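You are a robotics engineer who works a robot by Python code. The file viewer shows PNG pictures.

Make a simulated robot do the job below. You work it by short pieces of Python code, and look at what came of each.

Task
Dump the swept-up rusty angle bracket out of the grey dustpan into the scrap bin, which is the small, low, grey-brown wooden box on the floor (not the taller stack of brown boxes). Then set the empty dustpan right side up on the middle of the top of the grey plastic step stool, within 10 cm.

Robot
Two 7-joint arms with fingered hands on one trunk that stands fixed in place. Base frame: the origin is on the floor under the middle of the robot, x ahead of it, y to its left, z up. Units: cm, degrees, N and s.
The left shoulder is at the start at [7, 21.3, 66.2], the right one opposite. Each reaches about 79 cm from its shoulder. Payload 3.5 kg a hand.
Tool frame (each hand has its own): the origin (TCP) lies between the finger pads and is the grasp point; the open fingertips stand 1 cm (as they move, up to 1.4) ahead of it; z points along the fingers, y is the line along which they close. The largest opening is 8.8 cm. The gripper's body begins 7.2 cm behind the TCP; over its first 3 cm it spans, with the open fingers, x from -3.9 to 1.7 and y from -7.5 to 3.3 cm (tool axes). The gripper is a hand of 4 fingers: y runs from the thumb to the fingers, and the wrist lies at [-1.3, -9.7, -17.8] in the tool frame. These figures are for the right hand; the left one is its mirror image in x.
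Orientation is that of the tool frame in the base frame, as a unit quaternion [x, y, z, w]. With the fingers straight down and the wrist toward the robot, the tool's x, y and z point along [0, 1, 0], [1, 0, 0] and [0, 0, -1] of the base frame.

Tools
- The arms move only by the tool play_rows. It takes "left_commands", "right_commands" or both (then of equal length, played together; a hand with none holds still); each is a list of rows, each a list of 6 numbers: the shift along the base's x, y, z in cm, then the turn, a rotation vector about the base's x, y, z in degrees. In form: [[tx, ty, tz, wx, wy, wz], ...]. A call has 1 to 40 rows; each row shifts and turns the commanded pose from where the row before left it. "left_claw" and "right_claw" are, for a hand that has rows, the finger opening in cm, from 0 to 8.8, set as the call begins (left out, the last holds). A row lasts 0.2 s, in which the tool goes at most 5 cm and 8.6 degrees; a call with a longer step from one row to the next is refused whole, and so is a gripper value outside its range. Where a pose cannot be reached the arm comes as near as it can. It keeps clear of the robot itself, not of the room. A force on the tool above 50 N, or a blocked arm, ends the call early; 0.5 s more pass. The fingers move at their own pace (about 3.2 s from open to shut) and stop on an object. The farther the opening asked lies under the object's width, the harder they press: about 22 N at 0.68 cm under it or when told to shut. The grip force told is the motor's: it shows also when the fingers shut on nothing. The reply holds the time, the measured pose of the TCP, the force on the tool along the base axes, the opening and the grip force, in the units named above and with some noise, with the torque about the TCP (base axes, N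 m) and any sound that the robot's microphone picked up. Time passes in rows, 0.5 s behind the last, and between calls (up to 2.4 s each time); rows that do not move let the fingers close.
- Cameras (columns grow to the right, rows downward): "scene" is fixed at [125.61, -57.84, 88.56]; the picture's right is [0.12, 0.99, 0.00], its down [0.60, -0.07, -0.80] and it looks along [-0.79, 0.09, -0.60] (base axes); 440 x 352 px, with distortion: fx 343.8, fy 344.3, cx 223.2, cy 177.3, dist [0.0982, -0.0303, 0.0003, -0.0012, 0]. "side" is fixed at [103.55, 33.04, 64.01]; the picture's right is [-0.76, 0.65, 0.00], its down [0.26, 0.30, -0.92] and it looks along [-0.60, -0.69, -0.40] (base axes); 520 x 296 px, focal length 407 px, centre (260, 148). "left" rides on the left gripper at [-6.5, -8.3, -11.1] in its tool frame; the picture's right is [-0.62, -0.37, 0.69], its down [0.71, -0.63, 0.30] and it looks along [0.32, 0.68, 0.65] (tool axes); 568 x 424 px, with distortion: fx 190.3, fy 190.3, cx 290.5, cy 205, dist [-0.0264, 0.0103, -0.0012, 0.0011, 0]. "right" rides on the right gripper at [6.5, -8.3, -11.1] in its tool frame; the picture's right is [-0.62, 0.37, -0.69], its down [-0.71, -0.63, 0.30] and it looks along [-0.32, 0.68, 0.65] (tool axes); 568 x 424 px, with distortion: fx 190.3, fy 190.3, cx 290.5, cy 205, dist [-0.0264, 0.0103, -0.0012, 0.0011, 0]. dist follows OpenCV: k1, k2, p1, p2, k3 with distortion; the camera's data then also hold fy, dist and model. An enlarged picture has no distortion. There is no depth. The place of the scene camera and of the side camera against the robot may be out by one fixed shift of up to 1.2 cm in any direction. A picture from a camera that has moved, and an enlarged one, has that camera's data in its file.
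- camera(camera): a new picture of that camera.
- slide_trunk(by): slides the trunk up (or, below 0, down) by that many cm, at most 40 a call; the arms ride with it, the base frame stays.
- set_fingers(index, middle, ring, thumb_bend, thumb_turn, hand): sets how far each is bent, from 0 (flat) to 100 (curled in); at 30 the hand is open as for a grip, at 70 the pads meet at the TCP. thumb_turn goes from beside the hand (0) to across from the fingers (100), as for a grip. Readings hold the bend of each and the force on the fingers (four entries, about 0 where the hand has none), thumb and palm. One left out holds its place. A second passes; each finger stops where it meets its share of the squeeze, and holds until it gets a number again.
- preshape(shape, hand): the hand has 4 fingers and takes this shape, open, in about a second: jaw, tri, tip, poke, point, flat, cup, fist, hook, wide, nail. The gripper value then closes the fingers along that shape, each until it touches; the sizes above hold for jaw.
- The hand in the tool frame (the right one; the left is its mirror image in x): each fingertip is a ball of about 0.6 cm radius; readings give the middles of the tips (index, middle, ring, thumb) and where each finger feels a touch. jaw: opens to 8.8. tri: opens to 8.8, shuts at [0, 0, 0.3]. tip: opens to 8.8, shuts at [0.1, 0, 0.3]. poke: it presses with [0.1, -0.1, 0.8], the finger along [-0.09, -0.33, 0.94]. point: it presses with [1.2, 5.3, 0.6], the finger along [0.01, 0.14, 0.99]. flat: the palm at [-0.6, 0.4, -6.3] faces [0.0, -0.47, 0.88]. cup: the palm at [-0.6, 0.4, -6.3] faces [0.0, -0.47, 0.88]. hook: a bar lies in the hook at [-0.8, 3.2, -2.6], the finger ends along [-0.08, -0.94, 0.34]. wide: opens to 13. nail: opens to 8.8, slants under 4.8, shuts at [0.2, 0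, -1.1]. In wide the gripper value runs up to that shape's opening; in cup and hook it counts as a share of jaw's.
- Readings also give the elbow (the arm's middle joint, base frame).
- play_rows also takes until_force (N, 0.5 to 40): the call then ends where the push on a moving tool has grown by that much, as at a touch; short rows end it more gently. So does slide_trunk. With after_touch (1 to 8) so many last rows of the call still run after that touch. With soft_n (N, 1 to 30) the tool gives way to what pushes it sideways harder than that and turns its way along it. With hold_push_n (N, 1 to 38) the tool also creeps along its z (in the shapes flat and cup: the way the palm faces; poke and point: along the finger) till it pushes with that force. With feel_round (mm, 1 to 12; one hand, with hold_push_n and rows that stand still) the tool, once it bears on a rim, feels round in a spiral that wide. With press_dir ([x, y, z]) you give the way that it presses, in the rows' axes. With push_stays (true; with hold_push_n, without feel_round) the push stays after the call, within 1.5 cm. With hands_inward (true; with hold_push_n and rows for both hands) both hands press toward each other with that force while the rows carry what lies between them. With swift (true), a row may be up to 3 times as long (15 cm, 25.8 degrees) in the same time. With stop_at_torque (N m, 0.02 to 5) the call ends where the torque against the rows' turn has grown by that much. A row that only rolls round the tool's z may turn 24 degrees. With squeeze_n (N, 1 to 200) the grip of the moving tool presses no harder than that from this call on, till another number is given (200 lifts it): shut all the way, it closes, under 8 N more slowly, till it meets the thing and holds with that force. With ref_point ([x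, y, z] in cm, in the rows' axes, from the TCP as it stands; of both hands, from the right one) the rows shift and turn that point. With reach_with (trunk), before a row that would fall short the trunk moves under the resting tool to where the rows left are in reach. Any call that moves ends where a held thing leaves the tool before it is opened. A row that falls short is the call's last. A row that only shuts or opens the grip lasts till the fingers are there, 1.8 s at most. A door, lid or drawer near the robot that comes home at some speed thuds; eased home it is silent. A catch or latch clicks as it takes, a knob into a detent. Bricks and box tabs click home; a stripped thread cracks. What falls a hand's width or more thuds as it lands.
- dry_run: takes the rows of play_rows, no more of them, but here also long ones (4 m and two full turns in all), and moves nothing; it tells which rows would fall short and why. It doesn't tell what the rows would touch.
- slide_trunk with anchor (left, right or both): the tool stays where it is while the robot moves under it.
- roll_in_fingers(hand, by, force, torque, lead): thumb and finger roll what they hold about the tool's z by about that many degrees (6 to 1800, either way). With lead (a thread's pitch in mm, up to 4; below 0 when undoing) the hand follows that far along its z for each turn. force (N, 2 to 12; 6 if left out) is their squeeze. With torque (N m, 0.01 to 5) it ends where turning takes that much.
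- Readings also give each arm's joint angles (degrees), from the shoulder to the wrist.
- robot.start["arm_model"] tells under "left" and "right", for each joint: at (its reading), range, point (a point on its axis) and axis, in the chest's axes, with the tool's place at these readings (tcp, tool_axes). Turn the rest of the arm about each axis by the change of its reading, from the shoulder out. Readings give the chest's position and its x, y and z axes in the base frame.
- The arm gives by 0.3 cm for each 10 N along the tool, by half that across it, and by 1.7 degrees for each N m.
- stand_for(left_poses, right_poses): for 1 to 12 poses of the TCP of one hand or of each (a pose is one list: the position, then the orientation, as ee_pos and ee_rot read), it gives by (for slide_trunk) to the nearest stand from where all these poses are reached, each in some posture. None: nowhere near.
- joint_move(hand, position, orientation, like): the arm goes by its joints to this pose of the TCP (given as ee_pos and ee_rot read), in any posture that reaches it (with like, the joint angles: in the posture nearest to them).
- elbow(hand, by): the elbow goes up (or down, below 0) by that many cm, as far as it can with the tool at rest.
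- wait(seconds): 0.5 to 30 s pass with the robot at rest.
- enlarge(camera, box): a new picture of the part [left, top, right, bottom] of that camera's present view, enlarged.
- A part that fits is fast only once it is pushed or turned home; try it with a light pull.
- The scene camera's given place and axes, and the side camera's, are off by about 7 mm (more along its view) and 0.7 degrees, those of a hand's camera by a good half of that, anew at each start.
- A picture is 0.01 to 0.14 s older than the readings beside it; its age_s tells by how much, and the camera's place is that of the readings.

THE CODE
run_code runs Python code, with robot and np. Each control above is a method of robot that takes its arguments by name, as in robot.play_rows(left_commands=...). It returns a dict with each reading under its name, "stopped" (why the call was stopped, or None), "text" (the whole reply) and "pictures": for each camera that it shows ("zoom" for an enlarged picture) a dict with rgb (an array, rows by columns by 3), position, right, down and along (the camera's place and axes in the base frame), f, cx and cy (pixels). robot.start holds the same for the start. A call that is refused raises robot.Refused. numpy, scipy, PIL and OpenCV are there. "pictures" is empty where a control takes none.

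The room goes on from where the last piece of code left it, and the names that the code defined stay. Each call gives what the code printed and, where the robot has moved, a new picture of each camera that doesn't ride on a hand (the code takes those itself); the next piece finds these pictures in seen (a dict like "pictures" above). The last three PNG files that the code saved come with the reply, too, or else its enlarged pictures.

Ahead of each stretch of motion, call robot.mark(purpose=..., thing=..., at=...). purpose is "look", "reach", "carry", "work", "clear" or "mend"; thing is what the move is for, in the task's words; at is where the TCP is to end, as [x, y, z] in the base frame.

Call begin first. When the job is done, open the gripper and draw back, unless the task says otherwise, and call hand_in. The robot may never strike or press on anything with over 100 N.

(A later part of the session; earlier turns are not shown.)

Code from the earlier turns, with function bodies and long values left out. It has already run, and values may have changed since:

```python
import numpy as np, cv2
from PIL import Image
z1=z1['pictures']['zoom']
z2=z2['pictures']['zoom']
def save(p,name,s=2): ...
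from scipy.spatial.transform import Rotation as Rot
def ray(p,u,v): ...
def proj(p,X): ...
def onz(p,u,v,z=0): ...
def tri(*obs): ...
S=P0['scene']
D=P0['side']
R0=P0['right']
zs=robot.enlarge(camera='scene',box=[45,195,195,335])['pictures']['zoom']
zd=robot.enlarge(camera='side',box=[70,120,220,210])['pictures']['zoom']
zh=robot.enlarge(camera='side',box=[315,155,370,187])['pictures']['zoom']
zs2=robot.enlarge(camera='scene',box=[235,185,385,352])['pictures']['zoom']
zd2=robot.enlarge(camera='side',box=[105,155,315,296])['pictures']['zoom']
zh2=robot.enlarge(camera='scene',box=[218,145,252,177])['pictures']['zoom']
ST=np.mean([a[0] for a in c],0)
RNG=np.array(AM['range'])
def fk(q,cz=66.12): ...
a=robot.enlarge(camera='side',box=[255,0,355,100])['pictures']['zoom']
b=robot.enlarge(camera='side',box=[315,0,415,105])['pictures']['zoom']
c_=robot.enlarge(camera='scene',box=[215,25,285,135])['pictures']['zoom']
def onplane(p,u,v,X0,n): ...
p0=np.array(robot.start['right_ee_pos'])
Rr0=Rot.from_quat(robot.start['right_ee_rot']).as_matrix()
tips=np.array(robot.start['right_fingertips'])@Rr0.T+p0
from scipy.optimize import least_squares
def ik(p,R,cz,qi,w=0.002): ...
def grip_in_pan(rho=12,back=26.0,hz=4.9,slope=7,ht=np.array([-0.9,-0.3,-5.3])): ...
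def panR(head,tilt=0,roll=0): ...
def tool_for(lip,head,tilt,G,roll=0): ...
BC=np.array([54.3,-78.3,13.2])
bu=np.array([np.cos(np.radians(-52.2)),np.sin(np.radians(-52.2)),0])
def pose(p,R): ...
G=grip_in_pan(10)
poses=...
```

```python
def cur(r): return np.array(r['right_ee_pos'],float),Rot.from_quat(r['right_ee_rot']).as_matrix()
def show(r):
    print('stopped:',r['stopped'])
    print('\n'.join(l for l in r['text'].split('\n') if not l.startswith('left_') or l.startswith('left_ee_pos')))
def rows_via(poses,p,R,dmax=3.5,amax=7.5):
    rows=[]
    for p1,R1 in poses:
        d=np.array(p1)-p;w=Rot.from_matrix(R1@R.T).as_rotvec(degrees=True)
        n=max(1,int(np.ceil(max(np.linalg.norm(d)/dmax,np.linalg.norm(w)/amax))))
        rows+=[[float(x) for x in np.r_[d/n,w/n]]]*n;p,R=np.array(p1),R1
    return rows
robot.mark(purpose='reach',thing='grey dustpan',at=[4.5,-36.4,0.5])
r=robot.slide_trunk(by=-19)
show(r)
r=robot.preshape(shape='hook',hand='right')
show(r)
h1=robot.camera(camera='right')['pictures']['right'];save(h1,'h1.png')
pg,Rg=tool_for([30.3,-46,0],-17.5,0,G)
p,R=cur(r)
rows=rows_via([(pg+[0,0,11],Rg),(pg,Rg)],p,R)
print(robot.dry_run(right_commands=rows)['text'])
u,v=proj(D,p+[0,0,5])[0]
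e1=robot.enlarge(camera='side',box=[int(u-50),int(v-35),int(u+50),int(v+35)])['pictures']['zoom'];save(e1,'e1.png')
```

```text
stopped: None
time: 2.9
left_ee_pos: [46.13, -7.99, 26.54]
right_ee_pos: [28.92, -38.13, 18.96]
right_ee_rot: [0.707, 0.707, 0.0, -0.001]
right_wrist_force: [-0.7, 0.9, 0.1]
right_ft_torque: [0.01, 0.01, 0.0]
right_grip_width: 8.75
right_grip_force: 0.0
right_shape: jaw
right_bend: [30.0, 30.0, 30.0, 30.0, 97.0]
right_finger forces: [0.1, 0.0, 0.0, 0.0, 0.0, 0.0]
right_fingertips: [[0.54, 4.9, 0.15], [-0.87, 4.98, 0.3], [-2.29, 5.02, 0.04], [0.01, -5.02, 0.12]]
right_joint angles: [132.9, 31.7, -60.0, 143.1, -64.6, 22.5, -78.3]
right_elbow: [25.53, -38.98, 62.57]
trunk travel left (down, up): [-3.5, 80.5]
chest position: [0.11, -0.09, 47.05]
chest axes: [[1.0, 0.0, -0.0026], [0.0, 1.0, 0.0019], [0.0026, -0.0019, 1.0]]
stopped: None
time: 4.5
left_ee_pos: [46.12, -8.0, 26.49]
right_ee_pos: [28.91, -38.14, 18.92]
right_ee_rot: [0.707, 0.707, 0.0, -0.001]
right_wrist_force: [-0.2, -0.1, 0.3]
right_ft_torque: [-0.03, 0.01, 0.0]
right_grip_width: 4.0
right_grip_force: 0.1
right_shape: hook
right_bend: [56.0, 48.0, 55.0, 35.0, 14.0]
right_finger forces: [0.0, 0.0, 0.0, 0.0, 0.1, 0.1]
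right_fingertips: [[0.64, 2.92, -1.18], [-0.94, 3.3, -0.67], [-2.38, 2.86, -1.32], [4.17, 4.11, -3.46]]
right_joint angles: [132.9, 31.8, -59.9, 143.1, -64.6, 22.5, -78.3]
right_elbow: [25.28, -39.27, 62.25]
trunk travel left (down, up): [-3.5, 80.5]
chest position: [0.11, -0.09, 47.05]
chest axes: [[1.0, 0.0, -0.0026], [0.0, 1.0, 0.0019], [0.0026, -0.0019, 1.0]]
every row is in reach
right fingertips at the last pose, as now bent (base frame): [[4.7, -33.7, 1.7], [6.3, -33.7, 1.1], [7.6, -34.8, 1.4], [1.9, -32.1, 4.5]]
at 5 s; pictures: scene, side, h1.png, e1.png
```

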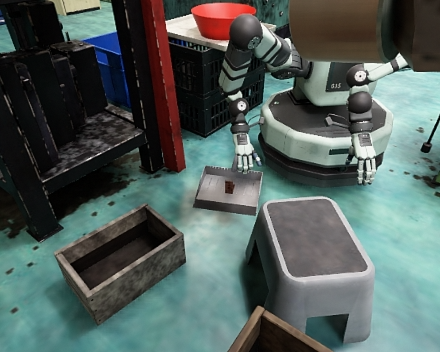

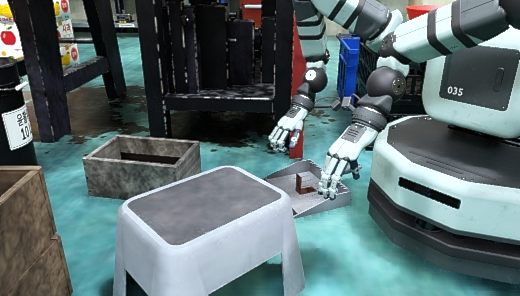

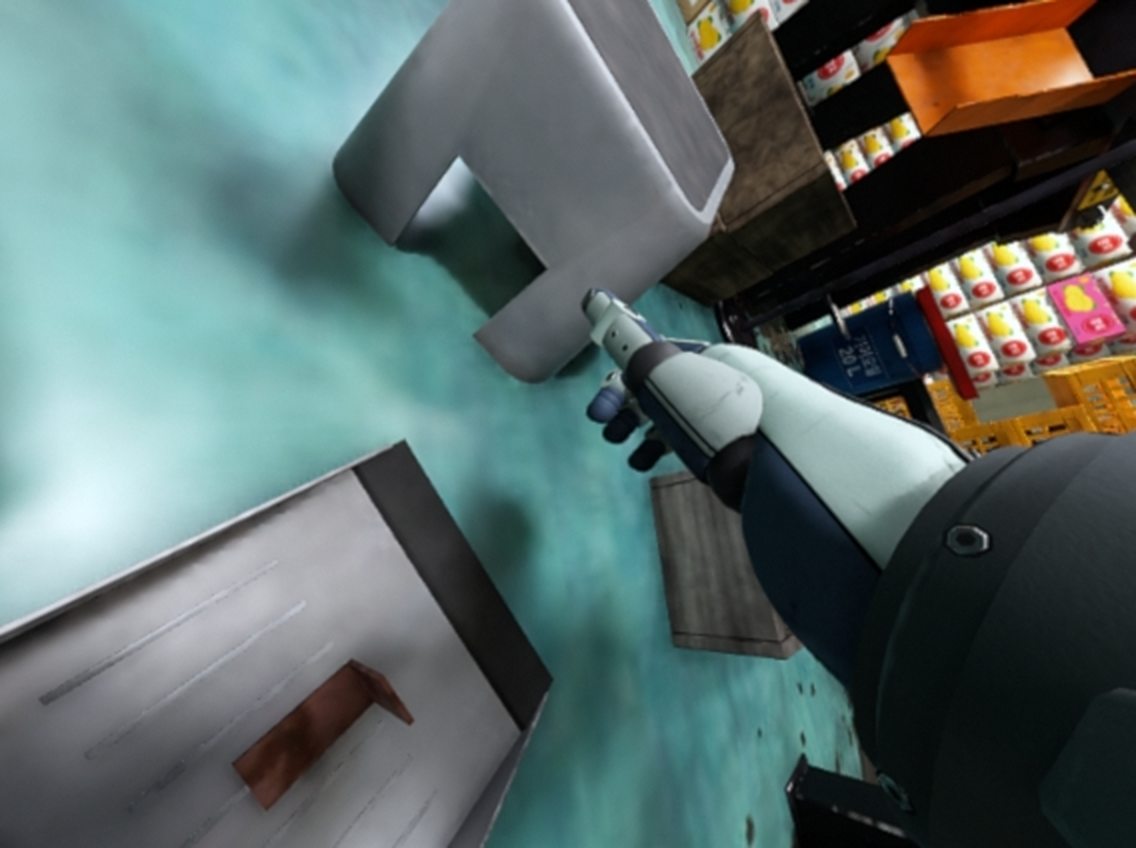

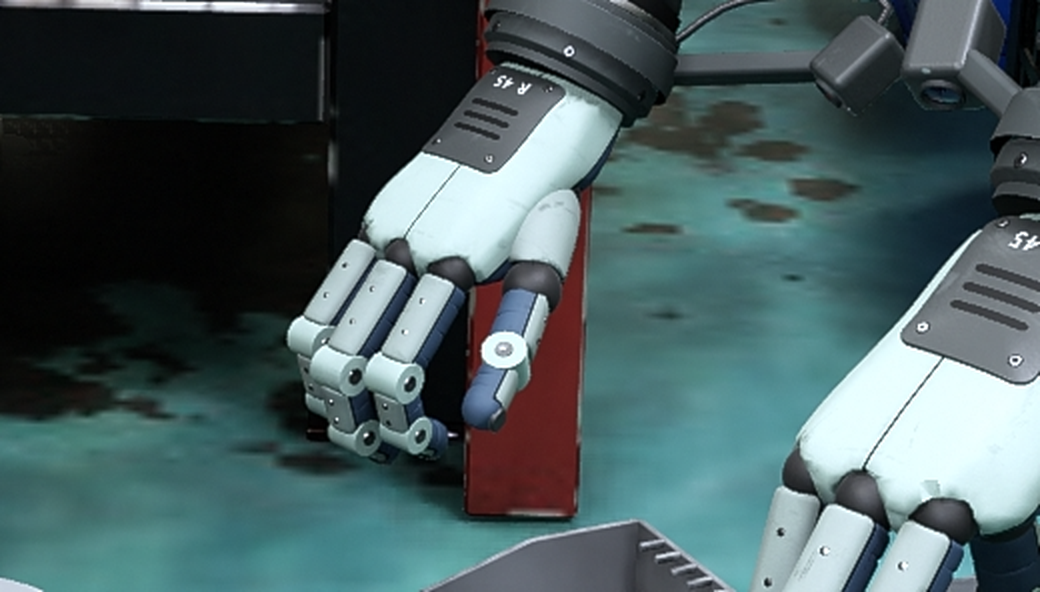

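```python
u,v=proj(S,p+[0,0,5])[0]
e2=robot.enlarge(camera='scene',box=[int(u-30),int(v-26),int(u+30),int(v+22)])['pictures']['zoom'];save(e2,'e2.png')
e3=robot.enlarge(camera='right',box=[280,135,420,265])['pictures']['zoom'];save(e3,'e3.png')
r1=r;p1,R1=cur(r)
tips=np.array(r['right_fingertips'])@R1.T+p1
print(proj(e1,tips)*2,proj(e2,tips)*2,proj(e3,tips)*2,sep='\n')
print('palm',proj(e3,R1@[-0.6,0.4,-6.3]+p1)*2)
print('lip',onz(h1,404/2,440/2),onz(h1,553/2,680/2), tri((h1,404/2,440/2),(R0,341/2,484/2),(z1,333,332)),tri((h1,553/2,680/2),(R0,451/2,656/2),(z1,56,295)))
```

```text
[[473.18 436.73]
 [429.65 439.52]
 [408.94 404.13]
 [528.86 413.65]]
[[488.67 587.61]
 [423.74 619.53]
 [360.55 590.21]
 [654.31 526.33]]
[[253.81 461.12]
 [303.6  534.49]
 [390.41 615.37]
 [248.02 123.95]]
palm [[643.41 562.05]]
lip [ 34.29 -34.27   0.  ] [ 27.06 -57.21   0.  ] (array([ 34.22, -34.57,  -0.16]), [0.31, 0.07, 0.34]) (array([ 26.91, -57.73,  -0.31]), [0.3, 0.15, 0.34])
at 5 s; pictures: e2.png, e3.png
```

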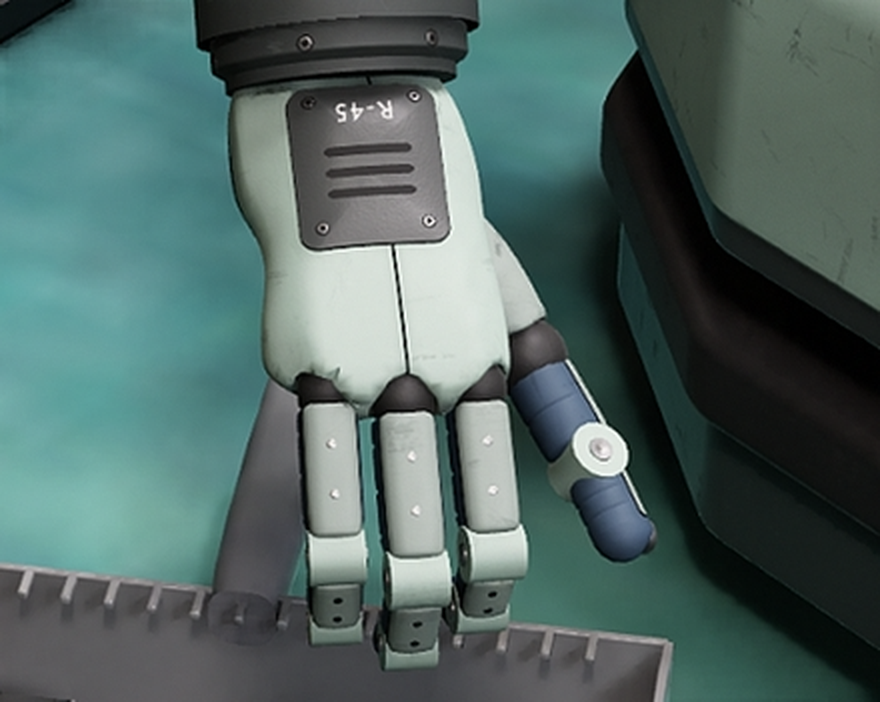

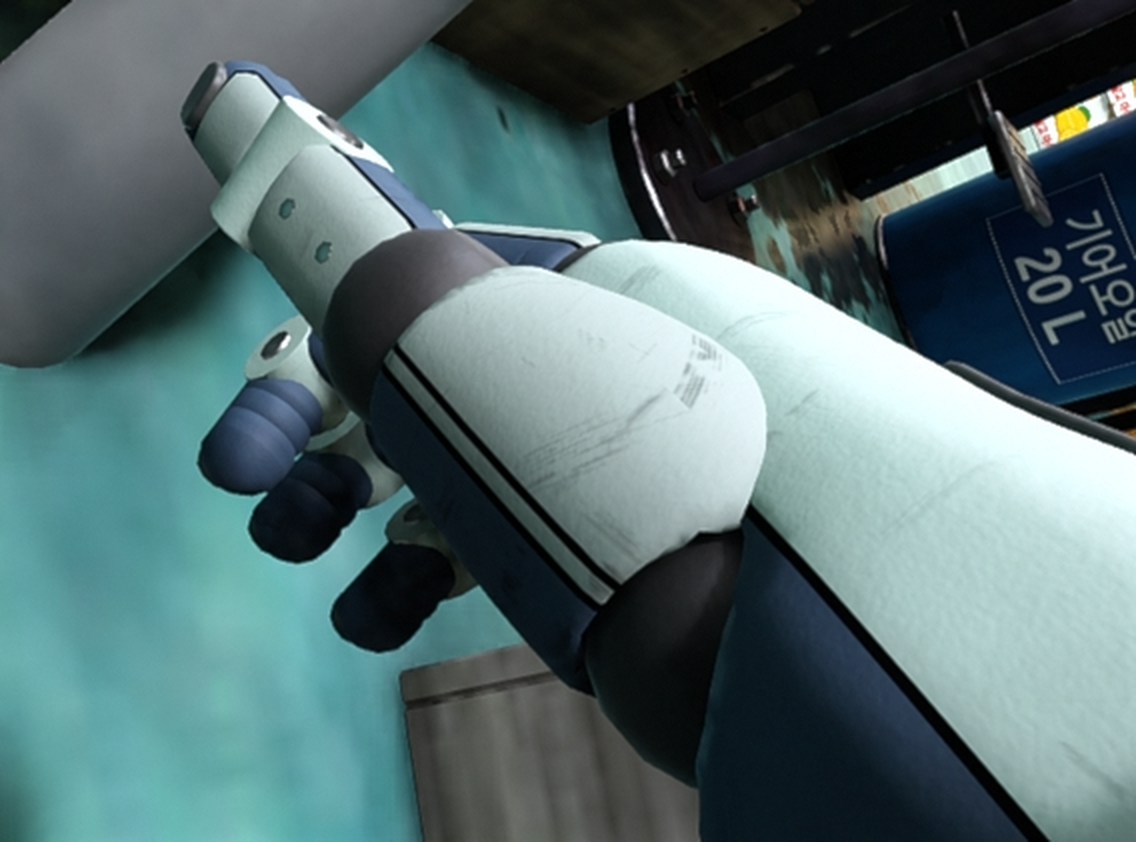

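```python
def corr(pic,x):
    B=np.stack([pic['right'],pic['down'],pic['along']],1)
    B2=B@Rot.from_rotvec(x[3:],degrees=True).as_matrix()
    o=dict(pic);o['position']=pic['position']+B@x[:3];o['right'],o['down'],o['along']=B2.T
    return o
tips0=np.array(robot.start['right_fingertips'])@Rr0.T+p0
pl=np.array(robot.start['left_ee_pos']);Rl=Rot.from_quat(robot.start['left_ee_rot']).as_matrix()
tipsl=np.array(robot.start['left_fingertips'])@Rl.T+pl
known=[(0,e2,310,264,tips[3]),(1,e1,242,204,tips[3]),(2,e3,121.5,225,tips[0]),(2,e3,146,259,tips[1]),(2,e3,188,304,tips[2]),
 (0,c_,225,321,tips0[0]),(0,c_,210,324,tips0[1]),(0,c_,195,322,tips0[2]),(1,a,190,257,tips0[0]),(1,a,265,236,tips0[3]),(1,b,191,268,tipsl[2]),(1,b,154,260,tipsl[0])]
free={'lipL':[(2,h1,202,220),(2,R0,170.5,242),(0,z1,333,332)],'lipR':[(2,h1,276.5,340),(2,R0,225.5,328),(0,z1,56,295)],
 'hole':[(0,zh2,254,73),(1,zh,410,90)],'disc':[(0,zh2,202,280),(1,zh,124,194)],
 'bR':[(0,z1,112,112),(1,z2,244,54)],'bL':[(0,z1,364,140),(1,z2,393,170),(2,R0,0.5,327)],
 'brT1':[(0,z1,199,180),(1,z2,191,106),(2,R0,162.5,334),(2,h1,206,361)],'brE':[(0,z1,241,196),(1,z2,266,168),(2,R0,107.5,345.5),(2,h1,116,381.5)],
 'A':[(0,zs,139,254),(1,zd,54,127)],'B':[(0,zs,376,99),(1,zd,365,154)],'C':[(0,zs,281,22),(1,zd,439,71),(2,R0,316,320),(2,h1,393,329)],'D':[(0,zs,56,143),(1,zd,165,48),(2,R0,367,301)],
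 's0':[(0,zs2,128,39),(1,zd2,299,22)],'s1':[(0,zs2,260,28),(1,zd2,419,85)],'s2':[(0,zs2,346,181),(1,zd2,184,196)],'s3':[(0,zs2,180,198),(1,zd2,80,103)]}
names=list(free)
def res(x):
    C=x[:18].reshape(3,6);X=x[18:].reshape(-1,3);out=[]
    def e(c,pic,u,v,P):
        o,d=ray(corr(pic,C[c]),u,v);return np.cross(d,P-o)/0.12
    for c,pic,u,v,P in known: out+=list(e(c,pic,u,v,P))
    for n,P in zip(names,X):
        for c,pic,u,v in free[n]: out+=list(e(c,pic,u,v,P))
        if n.startswith('lip'): out.append((P[2]-0.05)/0.08)
    out+=list((C/np.array([[.9]*3+[.7]*3,[.9]*3+[.7]*3,[.35]*3+[.4]*3])).ravel())
    return np.array(out)
def BA():
    global names,CC,PTS
    names=list(free)
    x0=np.r_[np.zeros(18),np.ravel([tri(*[o[1:] for o in free[n]])[0] for n in names])]
    s=least_squares(res,x0,diff_step=None,loss='soft_l1');CC=s.x[:18].reshape(3,6);PTS=dict(zip(names,s.x[18:].reshape(-1,3)))
    print(CC,np.abs(s.fun).max(),s.fun.std())
    for n in names: print(n,PTS[n])
BA()
E1,E2,E3=corr(e1,CC[1]),corr(e2,CC[0]),corr(e3,CC[2])
for nm,obs in (('th ip hub',[(E1,503,350),(E2,600,448),(E3,340,133)]),('th mcp',[(E1,533,288),(E2,530,357),(E3,425,335)]),('idx dip hub',[(E1,421,436),(E3,277,345)]),('idx pip',[(E1,397,378),(E2,493,552)]),('idx mcp',[(E1,448,283),(E2,478,390)]),('mid pip',[(E1,340,372),(E2,418,578)]),('mid dip',[(E1,355,433),(E2,408,645)]),('ring pip',[(E1,314,342),(E2,336,556)]),('th base',[(E1,548,205),(E3,720,650)])):
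    X,e=tri(*[(p_,u/2,v/2) for p_,u,v in obs]);t=R1.T@(X-p1);d=t-[-0.6,0.4,-6.3];print(nm,t,e,'u,n',round(d@[0,.88,.47],2),round(d@[0,-.47,.88],2))
```

```text
[[ 0.89 -0.35  0.08 -0.11 -0.09 -0.17]
 [ 1.18  0.51 -0.37  0.16  0.1   0.01]
 [ 0.09  0.18 -0.23  0.25  0.12  0.42]] 1.3647157385870894 0.3485731449985033
lipL [ 34.29 -34.29   0.06]
lipR [ 26.91 -57.27   0.03]
hole [ -0.64 -35.77   5.84]
disc [ 10.48 -39.38   3.98]
bR [  6.22 -50.74   4.46]
bL [ 13.88 -27.65   4.75]
brT1 [ 20.23 -43.99   6.32]
brE [ 15.64 -39.34   0.55]
A [ 70.74 -84.2   12.69]
B [ 52.42 -60.47  12.78]
C [ 37.14 -72.44  12.77]
D [ 55.29 -95.99  12.87]
s0 [ 52.02 -35.93  22.07]
s1 [ 51.54 -17.17  21.9 ]
s2 [ 77.65 -16.84  21.85]
s3 [ 77.83 -35.73  21.82]
th ip hub [ 3.72  2.93 -5.01] [0.13, 0.04, 0.12] u,n 2.84 -0.05
th mcp [ 2.44  0.32 -5.96] [0.06, 0.1, 0.14] u,n 0.09 0.34
idx dip hub [ 1.39  4.16 -1.69] [0.14, 0.14] u,n 5.47 2.29
idx pip [ 1.    4.73 -3.61] [0.02, 0.02] u,n 5.08 0.33
idx mcp [ 0.92  2.43 -6.32] [0.17, 0.17] u,n 1.78 -0.97
mid pip [-0.85  5.44 -3.47] [0.07, 0.07] u,n 5.76 0.12
mid dip [-0.87  4.75 -1.13] [0.03, 0.03] u,n 6.26 2.51
ring pip [-2.64  4.88 -3.81] [0.08, 0.08] u,n 5.12 0.08
th base [ 0.44 -2.28 -7.72] [0.19, 0.19] u,n -3.02 0.01
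at 5 s; pictures: none, as the robot has not moved
```

```python
def grip2(rho=10,back=25.0,hz=4.4,slope=5,skew=9,H=np.array([-0.9,1.4,-3.9])):
    s,r_,k=np.radians([slope,rho,skew])
    Fp=np.stack([[-np.cos(s),0,np.sin(s)],[0,1,0],[-np.sin(s),0,-np.cos(s)]],1)
    a_=np.array([np.cos(k),-0.47*np.sin(k),0.883*np.sin(k)]);a_/=np.linalg.norm(a_)
    d=np.array([0,-np.sin(r_),np.cos(r_)]);d-=a_*(d@a_);d/=np.linalg.norm(d)
    Ft=np.stack([a_,np.cross(d,a_),d],1)
    R=Fp@Ft.T
    return np.array([-back,0,hz])-R@H,R
LIP0=(PTS['lipL']+PTS['lipR'])/2;LIP0[2]=0;HEAD0=-17.8
for n in ('hole','disc','bR','bL','brT1','brE'): print(n,panR(HEAD0).T@(PTS[n]-LIP0))
G=grip2(back=26.0)
pg,Rg=tool_for(LIP0,HEAD0,0,G);left=panR(HEAD0)[:,1]
print(pg,Rg)
for nm,t in (('ring knuckle',[-3.9,2,-5.5]),('ring dip',[-3.3,4.2,-1.3]),('ring tip',[-3,2.86,-1.0]),('heel',[-4.5,-4,-8]),('cam',[6.5,-8.3,-11.1]),('wrist',[-1.3,-9.7,-17.8])):
    print(nm,G[0]+G[1]@t,pg+Rg@t)
pre=pg+1.7*left+[0,0,8]
def smooth(wps,p,R,n,ease=True):
    from scipy.interpolate import PchipInterpolator as PI
    from scipy.spatial.transform import RotationSpline
    P=np.array([p]+[w[0] for w in wps]);Rs=Rot.from_matrix([R]+[w[1] for w in wps])
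    L=np.r_[0,np.cumsum([max(np.linalg.norm(P[i+1]-P[i])/4,np.degrees((Rs[i+1]*Rs[i].inv()).magnitude())/8,1e-3) for i in range(len(P)-1)])]
    w=np.minimum(np.minimum(np.arange(1,n+1),np.arange(n,0,-1)),3 if ease else 1).astype(float)
    s=np.r_[0,np.cumsum(w)]/w.sum()*L[-1];s[-1]=L[-1]
    Pp=PI(L,P)(s);Rr=RotationSpline(L,Rs)(s)
    return [[float(x) for x in np.r_[Pp[i+1]-Pp[i],(Rr[i+1]*Rr[i].inv()).as_rotvec(degrees=True)]] for i in range(n)]
rows=smooth([(pre,Rg)],p1,R1,13)
print(np.array(rows)[5]);d=robot.dry_run(right_commands=rows+rows_via([(pg,Rg)],pre,Rg))['text'];print(d)
if d.startswith('every row'):
    robot.mark(purpose='reach',thing='grey dustpan',at=[float(x) for x in pg])
    r=robot.play_rows(right_commands=rows);show(r)
    h2=robot.camera(camera='right')['pictures']['right'];save(h2,'h2.png')
    e4=robot.enlarge(camera='scene',box=[170,90,290,215])['pictures']['zoom'];save(e4,'e4.png')
```

```text
hole [-32.81  -0.02   5.84]
disc [-21.11  -0.05   3.98]
bR [-21.69 -12.18   4.46]
bL [-21.46  12.15   4.75]
brT1 [-10.42  -1.47   6.32]
brE [-16.21   1.56   0.55]
[  3.87 -37.89   0.65] [[-0.91  0.38 -0.16]
 [ 0.34  0.91  0.23]
 [ 0.23  0.16 -0.96]]
ring knuckle [-22.68   0.17   5.33] [  9.06 -38.69   5.33]
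ring dip [-24.     3.09   1.78] [  8.69 -35.5    1.78]
ring tip [-24.48   1.84   1.36] [  7.85 -36.55   1.36]
heel [-22.06  -6.2    6.64] [  7.69 -44.94   6.64]
cam [-32.43 -10.43  11.51] [ -3.47 -45.79  11.51]
wrist [-23.49 -13.35  15.89] [  4.15 -51.31  15.89]
[-2.23  0.17 -0.93  1.58 -0.01  6.15]
every row is in reach
right fingertips at the last pose, as now bent (base frame): [[4.5, -35.1, 2.4], [6.0, -35.2, 1.7], [7.3, -36.4, 1.8], [2.1, -33.5, 5.6]]
stopped: None
time: 7.8
left_ee_pos: [46.08, -7.89, 26.56]
right_ee_pos: [4.37, -36.19, 8.65]
right_ee_rot: [0.189, 0.971, 0.103, -0.102]
right_wrist_force: [-0.3, -0.6, -0.1]
right_ft_torque: [0.0, 0.01, -0.01]
right_grip_width: 3.95
right_grip_force: 0.1
right_shape: hook
right_bend: [60.0, 52.0, 58.0, 77.0, 13.0]
right_finger forces: [0.1, 0.0, 0.0, 0.1, 0.1, 0.0]
right_fingertips: [[0.68, 2.73, -1.36], [-0.92, 3.09, -0.84], [-2.38, 2.66, -1.27], [4.18, 4.0, -3.44]]
right_joint angles: [109.8, 67.6, -55.3, 111.9, -52.3, -35.7, -141.6]
right_elbow: [16.05, -49.65, 48.72]
right joints allow a turn about the tool's z of: [110.0, -50.0]
trunk travel left (down, up): [-3.5, 80.5]
chest position: [0.08, -0.11, 47.05]
chest axes: [[1.0, 0.0, -0.0019], [0.0, 1.0, 0.0023], [0.0019, -0.0023, 1.0]]
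at 8 s; pictures: scene, side, h2.png, e4.png
```

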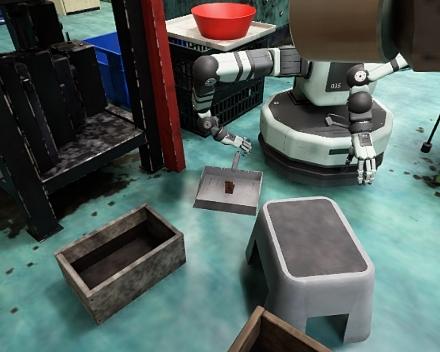

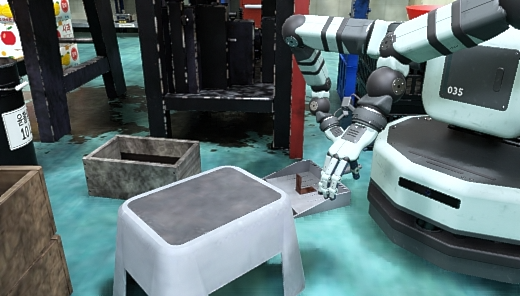

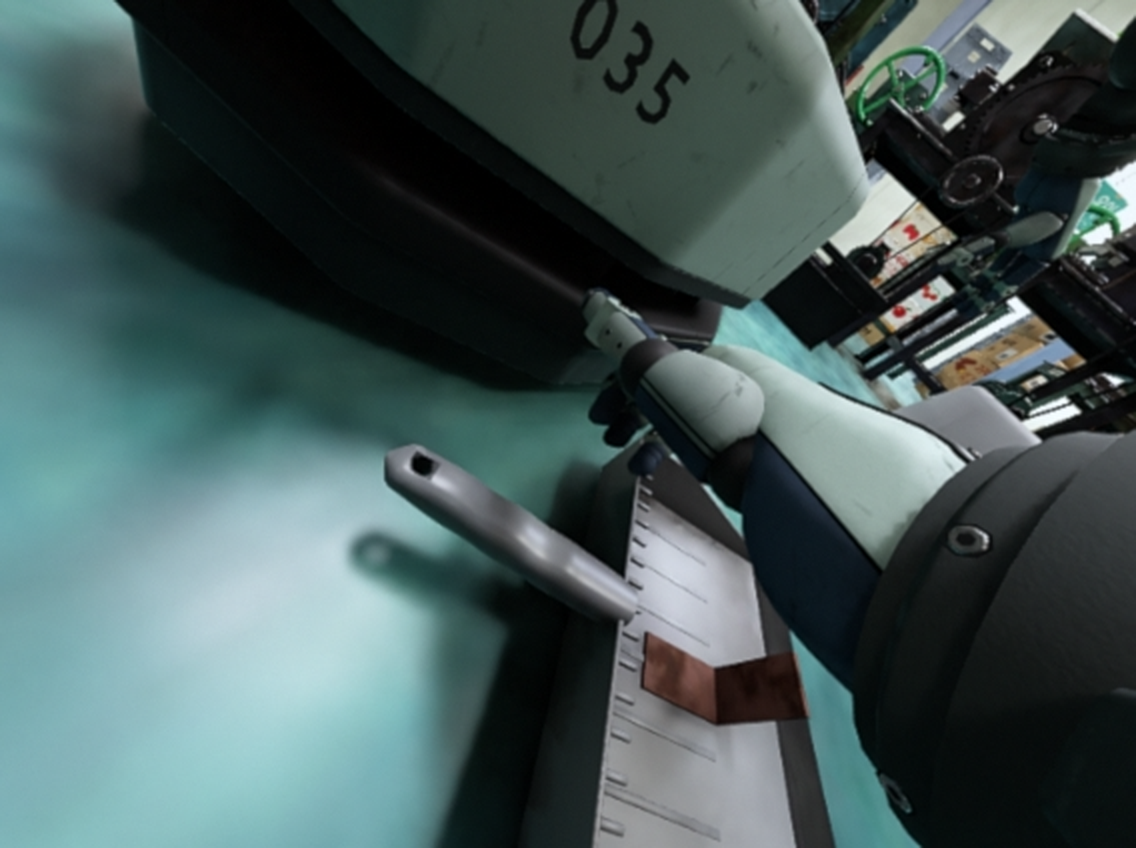

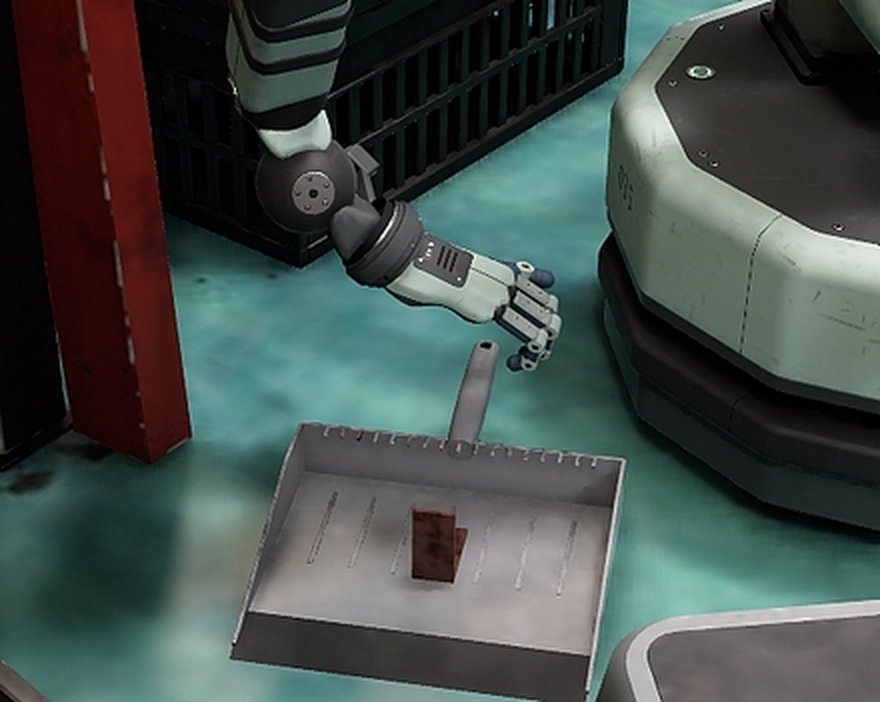

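```python
r2=r;p2,R2=cur(r)
e5=robot.enlarge(camera='right',box=[180,205,340,325])['pictures']['zoom']
def overlay(pic,c,pts,name,s=2,lines=()):
    im=cv2.resize(np.asarray(pic['rgb']).astype(np.uint8),None,fx=s,fy=s,interpolation=cv2.INTER_CUBIC).copy()
    pc=corr(pic,CC[c])
    for L in lines:
        uv=proj(pc,L)*s
        cv2.polylines(im,[np.round(uv).astype(np.int32)],False,(255,255,0),1,cv2.LINE_AA)
    if len(pts):
        for u,v in proj(pc,pts)*s: cv2.circle(im,(int(round(u)),int(round(v))),3,(255,0,0),-1)
    Image.fromarray(im).save(name)
free['hole'].append((2,h2,423/2,463/2));free['brT1'].append((2,h2,808/2,717/2));free['brE'].append((2,h2,646/2,633/2))
BA()
W=lambda X:np.array(X,float)@panR(HEAD0).T+LIP0
for n in ('hole','disc','bR','bL','brT1','brE'): print(n,panR(HEAD0).T@(PTS[n]-LIP0))
overlay(e5,2,[PTS['hole'],PTS['disc'],PTS['bL'],W([-26,0,4.4])],'e5.png',lines=[W([[-21.3,0,4.0],[-33.5,0,5.05]]),[PTS['bL'],(PTS['bL']+2*PTS['bR'])/3]])
Sc=corr(e4,CC[0]);print('post',onz(Sc,150/2,463/2),onz(Sc,191/2,438/2))
print(fk(np.array(r['right_joint angles']),47.05)[2])
```

```text
[[ 0.75 -0.18  0.04 -0.02 -0.02 -0.15]
 [ 1.08  0.59 -0.47  0.2   0.16 -0.02]
 [ 0.09  0.2  -0.31  0.27  0.1   0.42]] 1.4235632382968433 0.35030527466712846
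lipL [ 34.24 -34.26   0.06]
lipR [ 26.85 -57.26   0.04]
hole [ -0.66 -35.67   5.93]
disc [ 10.43 -39.34   3.99]
bR [  6.16 -50.7    4.48]
bL [ 13.8  -27.62   4.75]
brT1 [ 20.16 -43.97   6.32]
brE [ 15.53 -39.33   0.5 ]
A [ 70.71 -84.24  12.64]
B [ 52.39 -60.5   12.75]
C [ 37.1  -72.45  12.77]
D [ 55.26 -96.    12.86]
s0 [ 52.01 -35.94  22.04]
s1 [ 51.54 -17.17  21.86]
s2 [ 77.68 -16.87  21.78]
s3 [ 77.85 -35.78  21.76]
hole [-32.85   0.07   5.93]
disc [-21.18  -0.03   3.99]
bR [-21.76 -12.16   4.48]
bL [-21.54  12.16   4.75]
brT1 [-10.49  -1.47   6.32]
brE [-16.31   1.53   0.5 ]
post [  3.91 -62.35   0.  ] [  0.96 -59.12   0.  ]
[[  6.91 -14.52  47.06]
 [  6.91 -21.27  47.06]
 [ 10.09 -29.45  48.21]
 [ 15.99 -49.45  48.58]
 [  2.69 -51.07  30.71]
 [  4.38 -49.59  23.83]
 [  4.98 -45.55  20.15]]
at 8 s; pictures: e5.png
```

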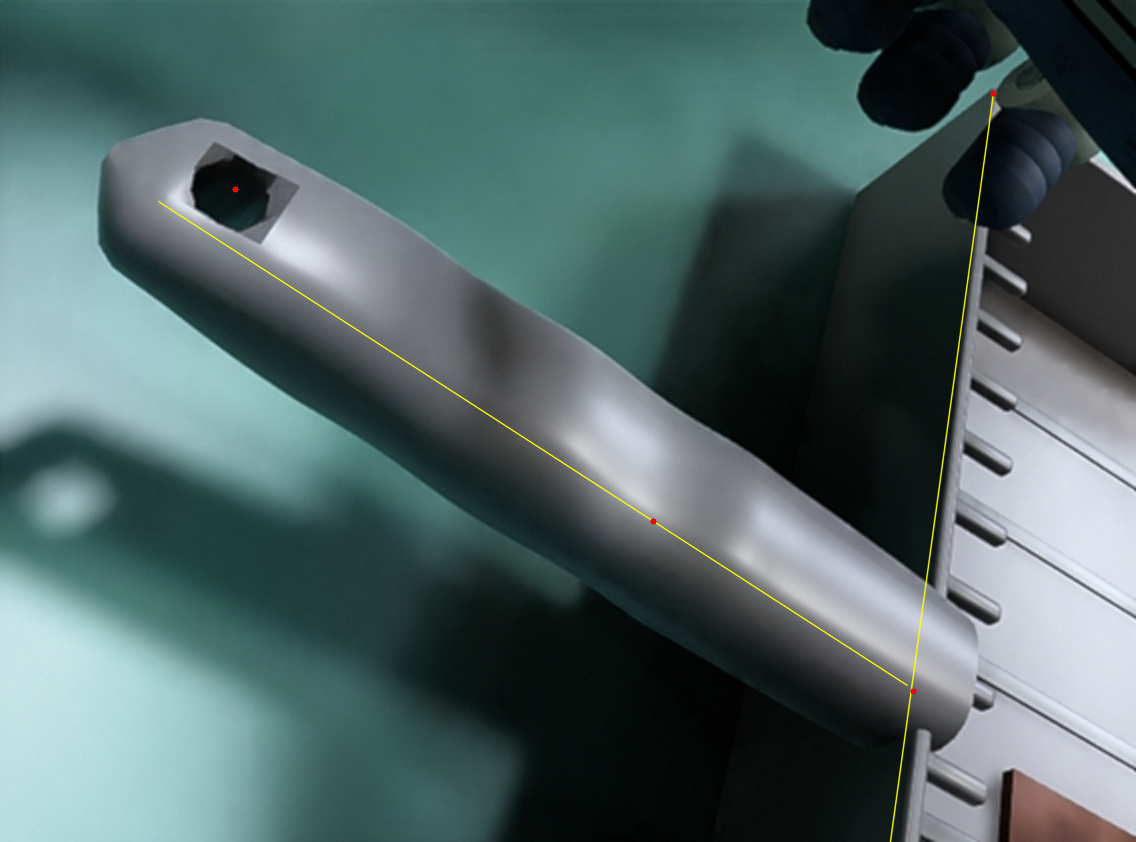

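```python
G=grip2(back=26.1,hz=4.6)
pg,Rg=tool_for(LIP0,HEAD0,0,G)
rows=smooth([(pg+1.6*left+[0,0,2.2],Rg),(pg+1.0*left+[0,0,0.6],Rg),(pg,Rg)],pre,Rg,10)
print(np.cumsum(np.array(rows)[:,:3],0))
robot.mark(purpose='reach',thing='grey dustpan',at=[float(x) for x in pg])
r=robot.play_rows(right_commands=rows,right_claw=8.8);show(r)
h3=robot.camera(camera='right')['pictures']['right'];save(h3,'h3.png')
e4=robot.enlarge(camera='scene',box=[185,125,275,220])['pictures']['zoom'];save(e4,'e4.png',3)
e6=robot.enlarge(camera='right',box=[220,135,400,270])['pictures']['zoom'];save(e6,'e6.png')
```

```text
[[-0.   -0.   -0.37]
 [-0.   -0.   -1.1 ]
 [-0.02 -0.01 -2.18]
 [-0.04 -0.02 -3.24]
 [-0.07 -0.03 -4.28]
 [-0.11 -0.06 -5.31]
 [-0.18 -0.22 -6.37]
 [-0.33 -0.69 -7.27]
 [-0.5  -1.24 -7.66]
 [-0.61 -1.59 -7.8 ]]
stopped: None
time: 10.2
left_ee_pos: [46.09, -7.88, 26.56]
right_ee_pos: [3.76, -37.86, 0.9]
right_ee_rot: [0.19, 0.971, 0.104, -0.102]
right_wrist_force: [-0.3, 0.8, 2.9]
right_ft_torque: [-0.01, 0.04, -0.02]
right_grip_width: 3.95
right_grip_force: 0.1
right_shape: hook
right_bend: [60.0, 52.0, 58.0, 76.0, 13.0]
right_finger forces: [0.1, 0.1, 0.0, 0.0, 2.9, 0.0]
right_fingertips: [[0.68, 2.73, -1.36], [-0.92, 3.09, -0.84], [-2.38, 2.66, -1.27], [4.17, 4.11, -3.58]]
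right_touch: [-, -, -, [3.46, 1.85, -4.18]]
right_joint angles: [104.1, 86.2, -28.7, 96.5, -25.2, -41.8, -147.5]
right_elbow: [8.43, -51.04, 44.46]
right joints allow a turn about the tool's z of: [140.0, -70.0]
trunk travel left (down, up): [-3.5, 80.5]
chest position: [0.07, -0.1, 47.05]
chest axes: [[1.0, 0.0, -0.0017], [0.0, 1.0, 0.0021], [0.0017, -0.0021, 1.0]]
at 10 s; pictures: scene, side, h3.png, e4.png, e6.png
```

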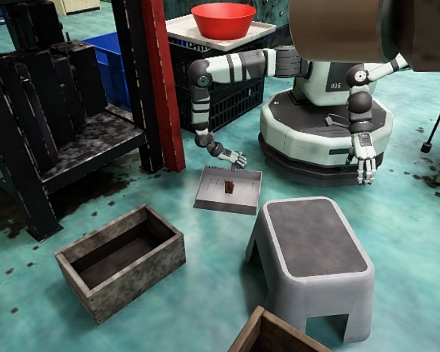

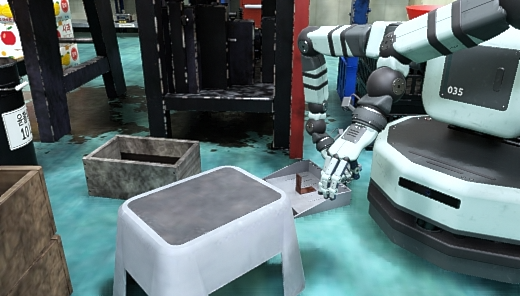

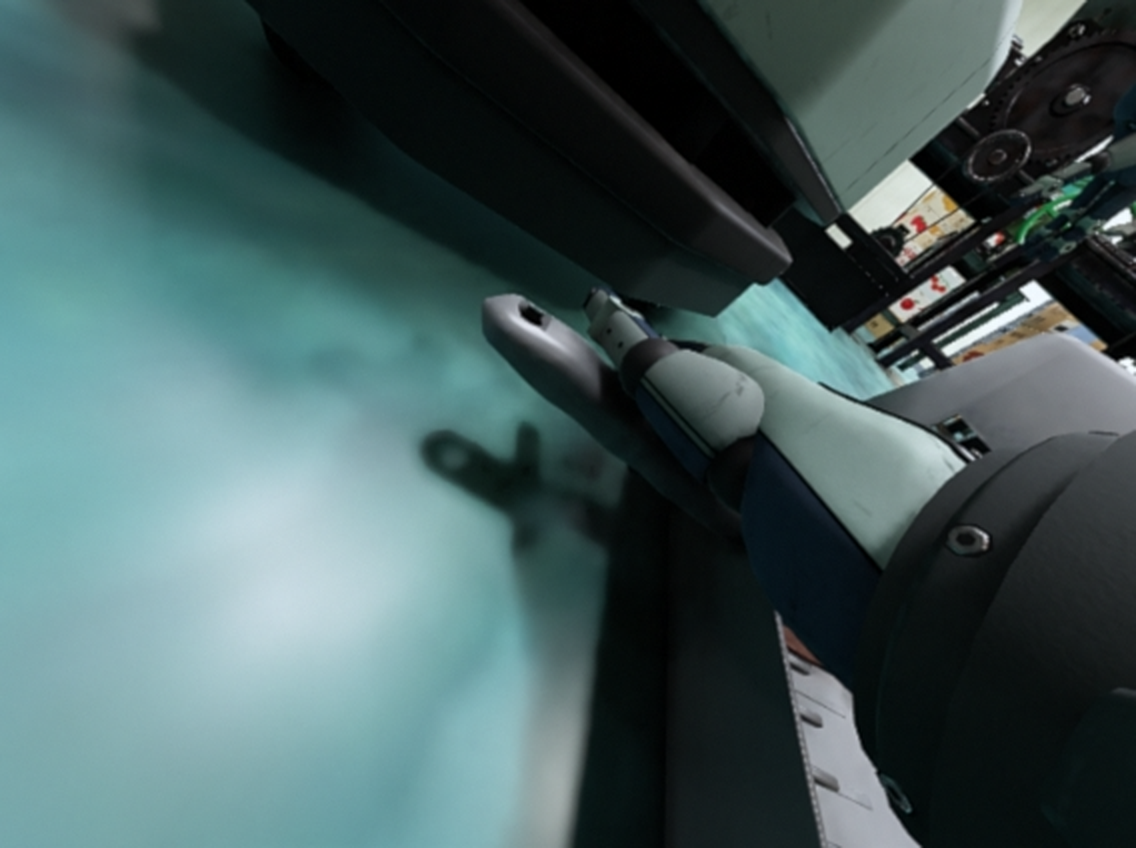

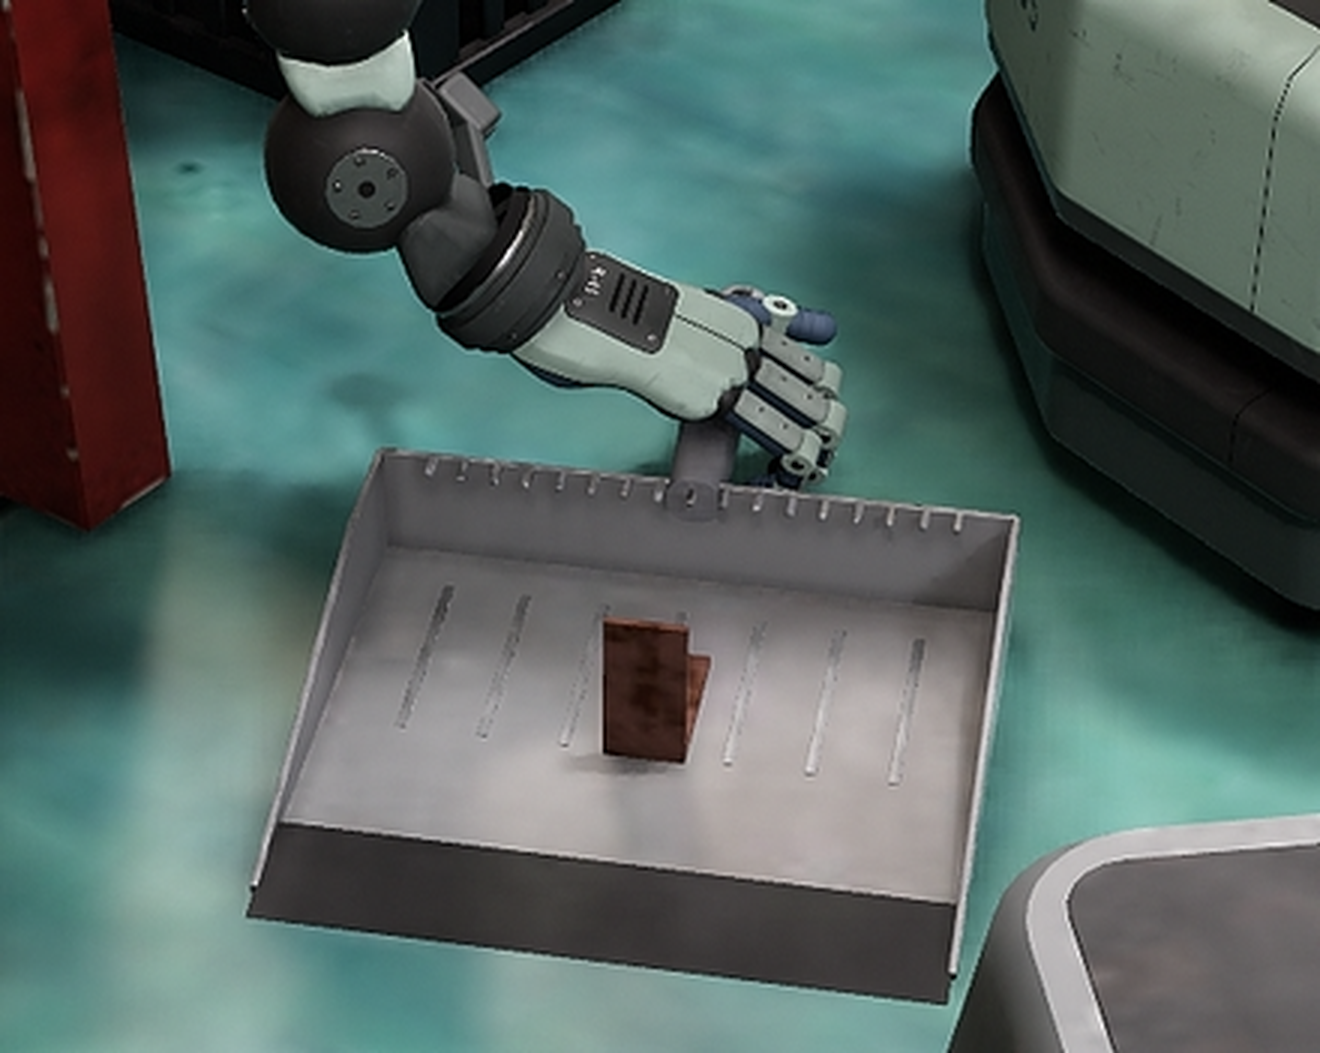

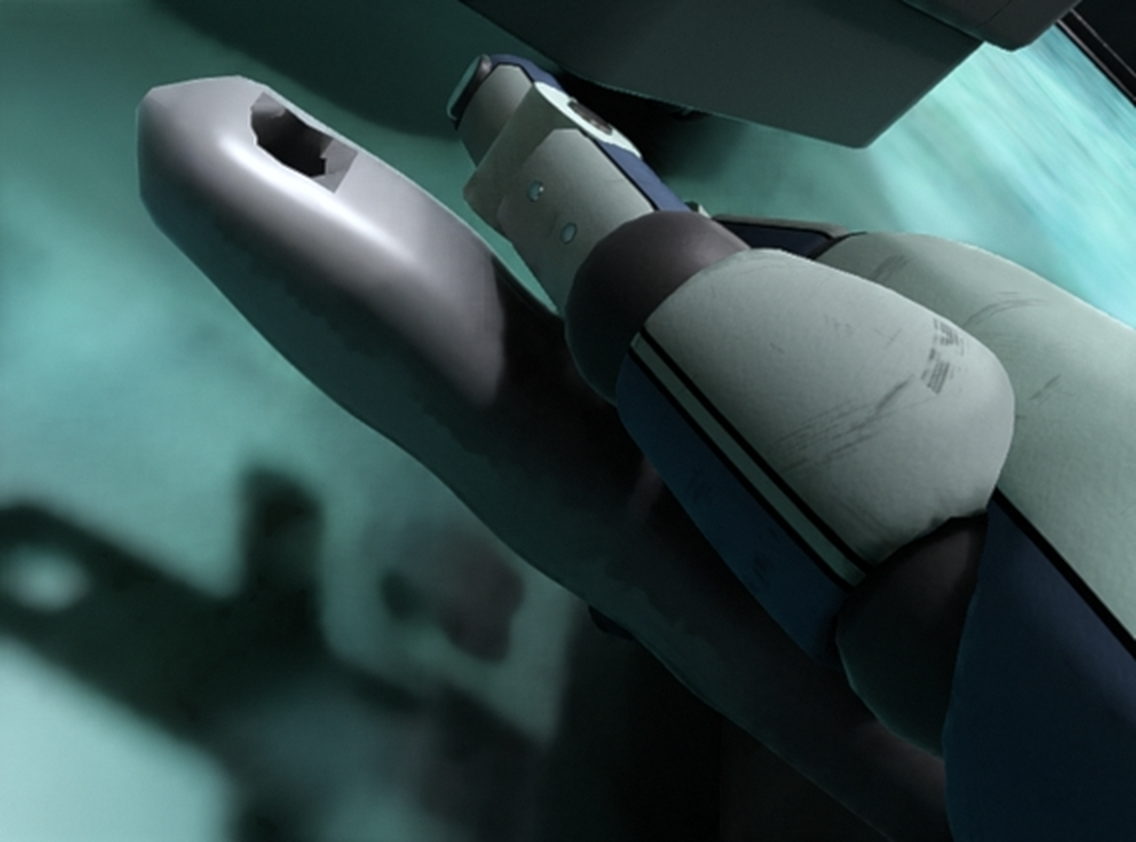

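```python
r=robot.play_rows(right_commands=[[0]*6]*10,right_claw=0);show(r)
e4=robot.enlarge(camera='scene',box=[185,125,275,220])['pictures']['zoom'];save(e4,'e4.png',3)
h3=robot.camera(camera='right')['pictures']['right'];save(h3,'h3.png')
e6=robot.enlarge(camera='right',box=[220,135,400,285])['pictures']['zoom']
def saveg(p,name,s=2,g=0.55): save({'rgb':255*(np.asarray(p['rgb'])/255.)**g},name,s)
saveg(e6,'e6.png')
```

```text
stopped: None
time: 14.4
left_ee_pos: [46.08, -7.89, 26.55]
right_ee_pos: [3.56, -37.81, 0.84]
right_ee_rot: [0.19, 0.97, 0.106, -0.108]
right_wrist_force: [-0.5, -0.1, -0.2]
right_mean force: [-0.01, 0.12, 0.48]
right_ft_torque: [0.28, 0.39, 0.05]
right_grip_width: 1.08
right_grip_force: 21.9
right_shape: hook
right_bend: [85.0, 89.0, 88.0, 75.0, 11.0]
right_finger forces: [5.6, 6.3, 4.6, 0.0, 13.8, 0.1]
right_fingertips: [[0.59, 0.15, -3.06], [-0.75, -0.2, -3.41], [-2.19, -0.36, -3.68], [4.17, 4.11, -3.58]]
right_touch: [[0.58, 0.29, -3.42], [-0.81, -0.1, -3.7], [-2.16, -0.27, -4.12], [2.45, 0.2, -5.41]]
right_joint angles: [104.2, 86.0, -28.5, 96.3, -24.7, -42.2, -147.2]
right_elbow: [7.86, -50.5, 45.06]
right joints allow a turn about the tool's z of: [140.0, -70.0]
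trunk travel left (down, up): [-3.5, 80.5]
chest position: [0.08, -0.12, 47.05]
chest axes: [[1.0, 0.0, -0.0019], [0.0, 1.0, 0.0026], [0.0019, -0.0026, 1.0]]
at 14 s; pictures: scene, side, e4.png, h3.png, e6.png
```

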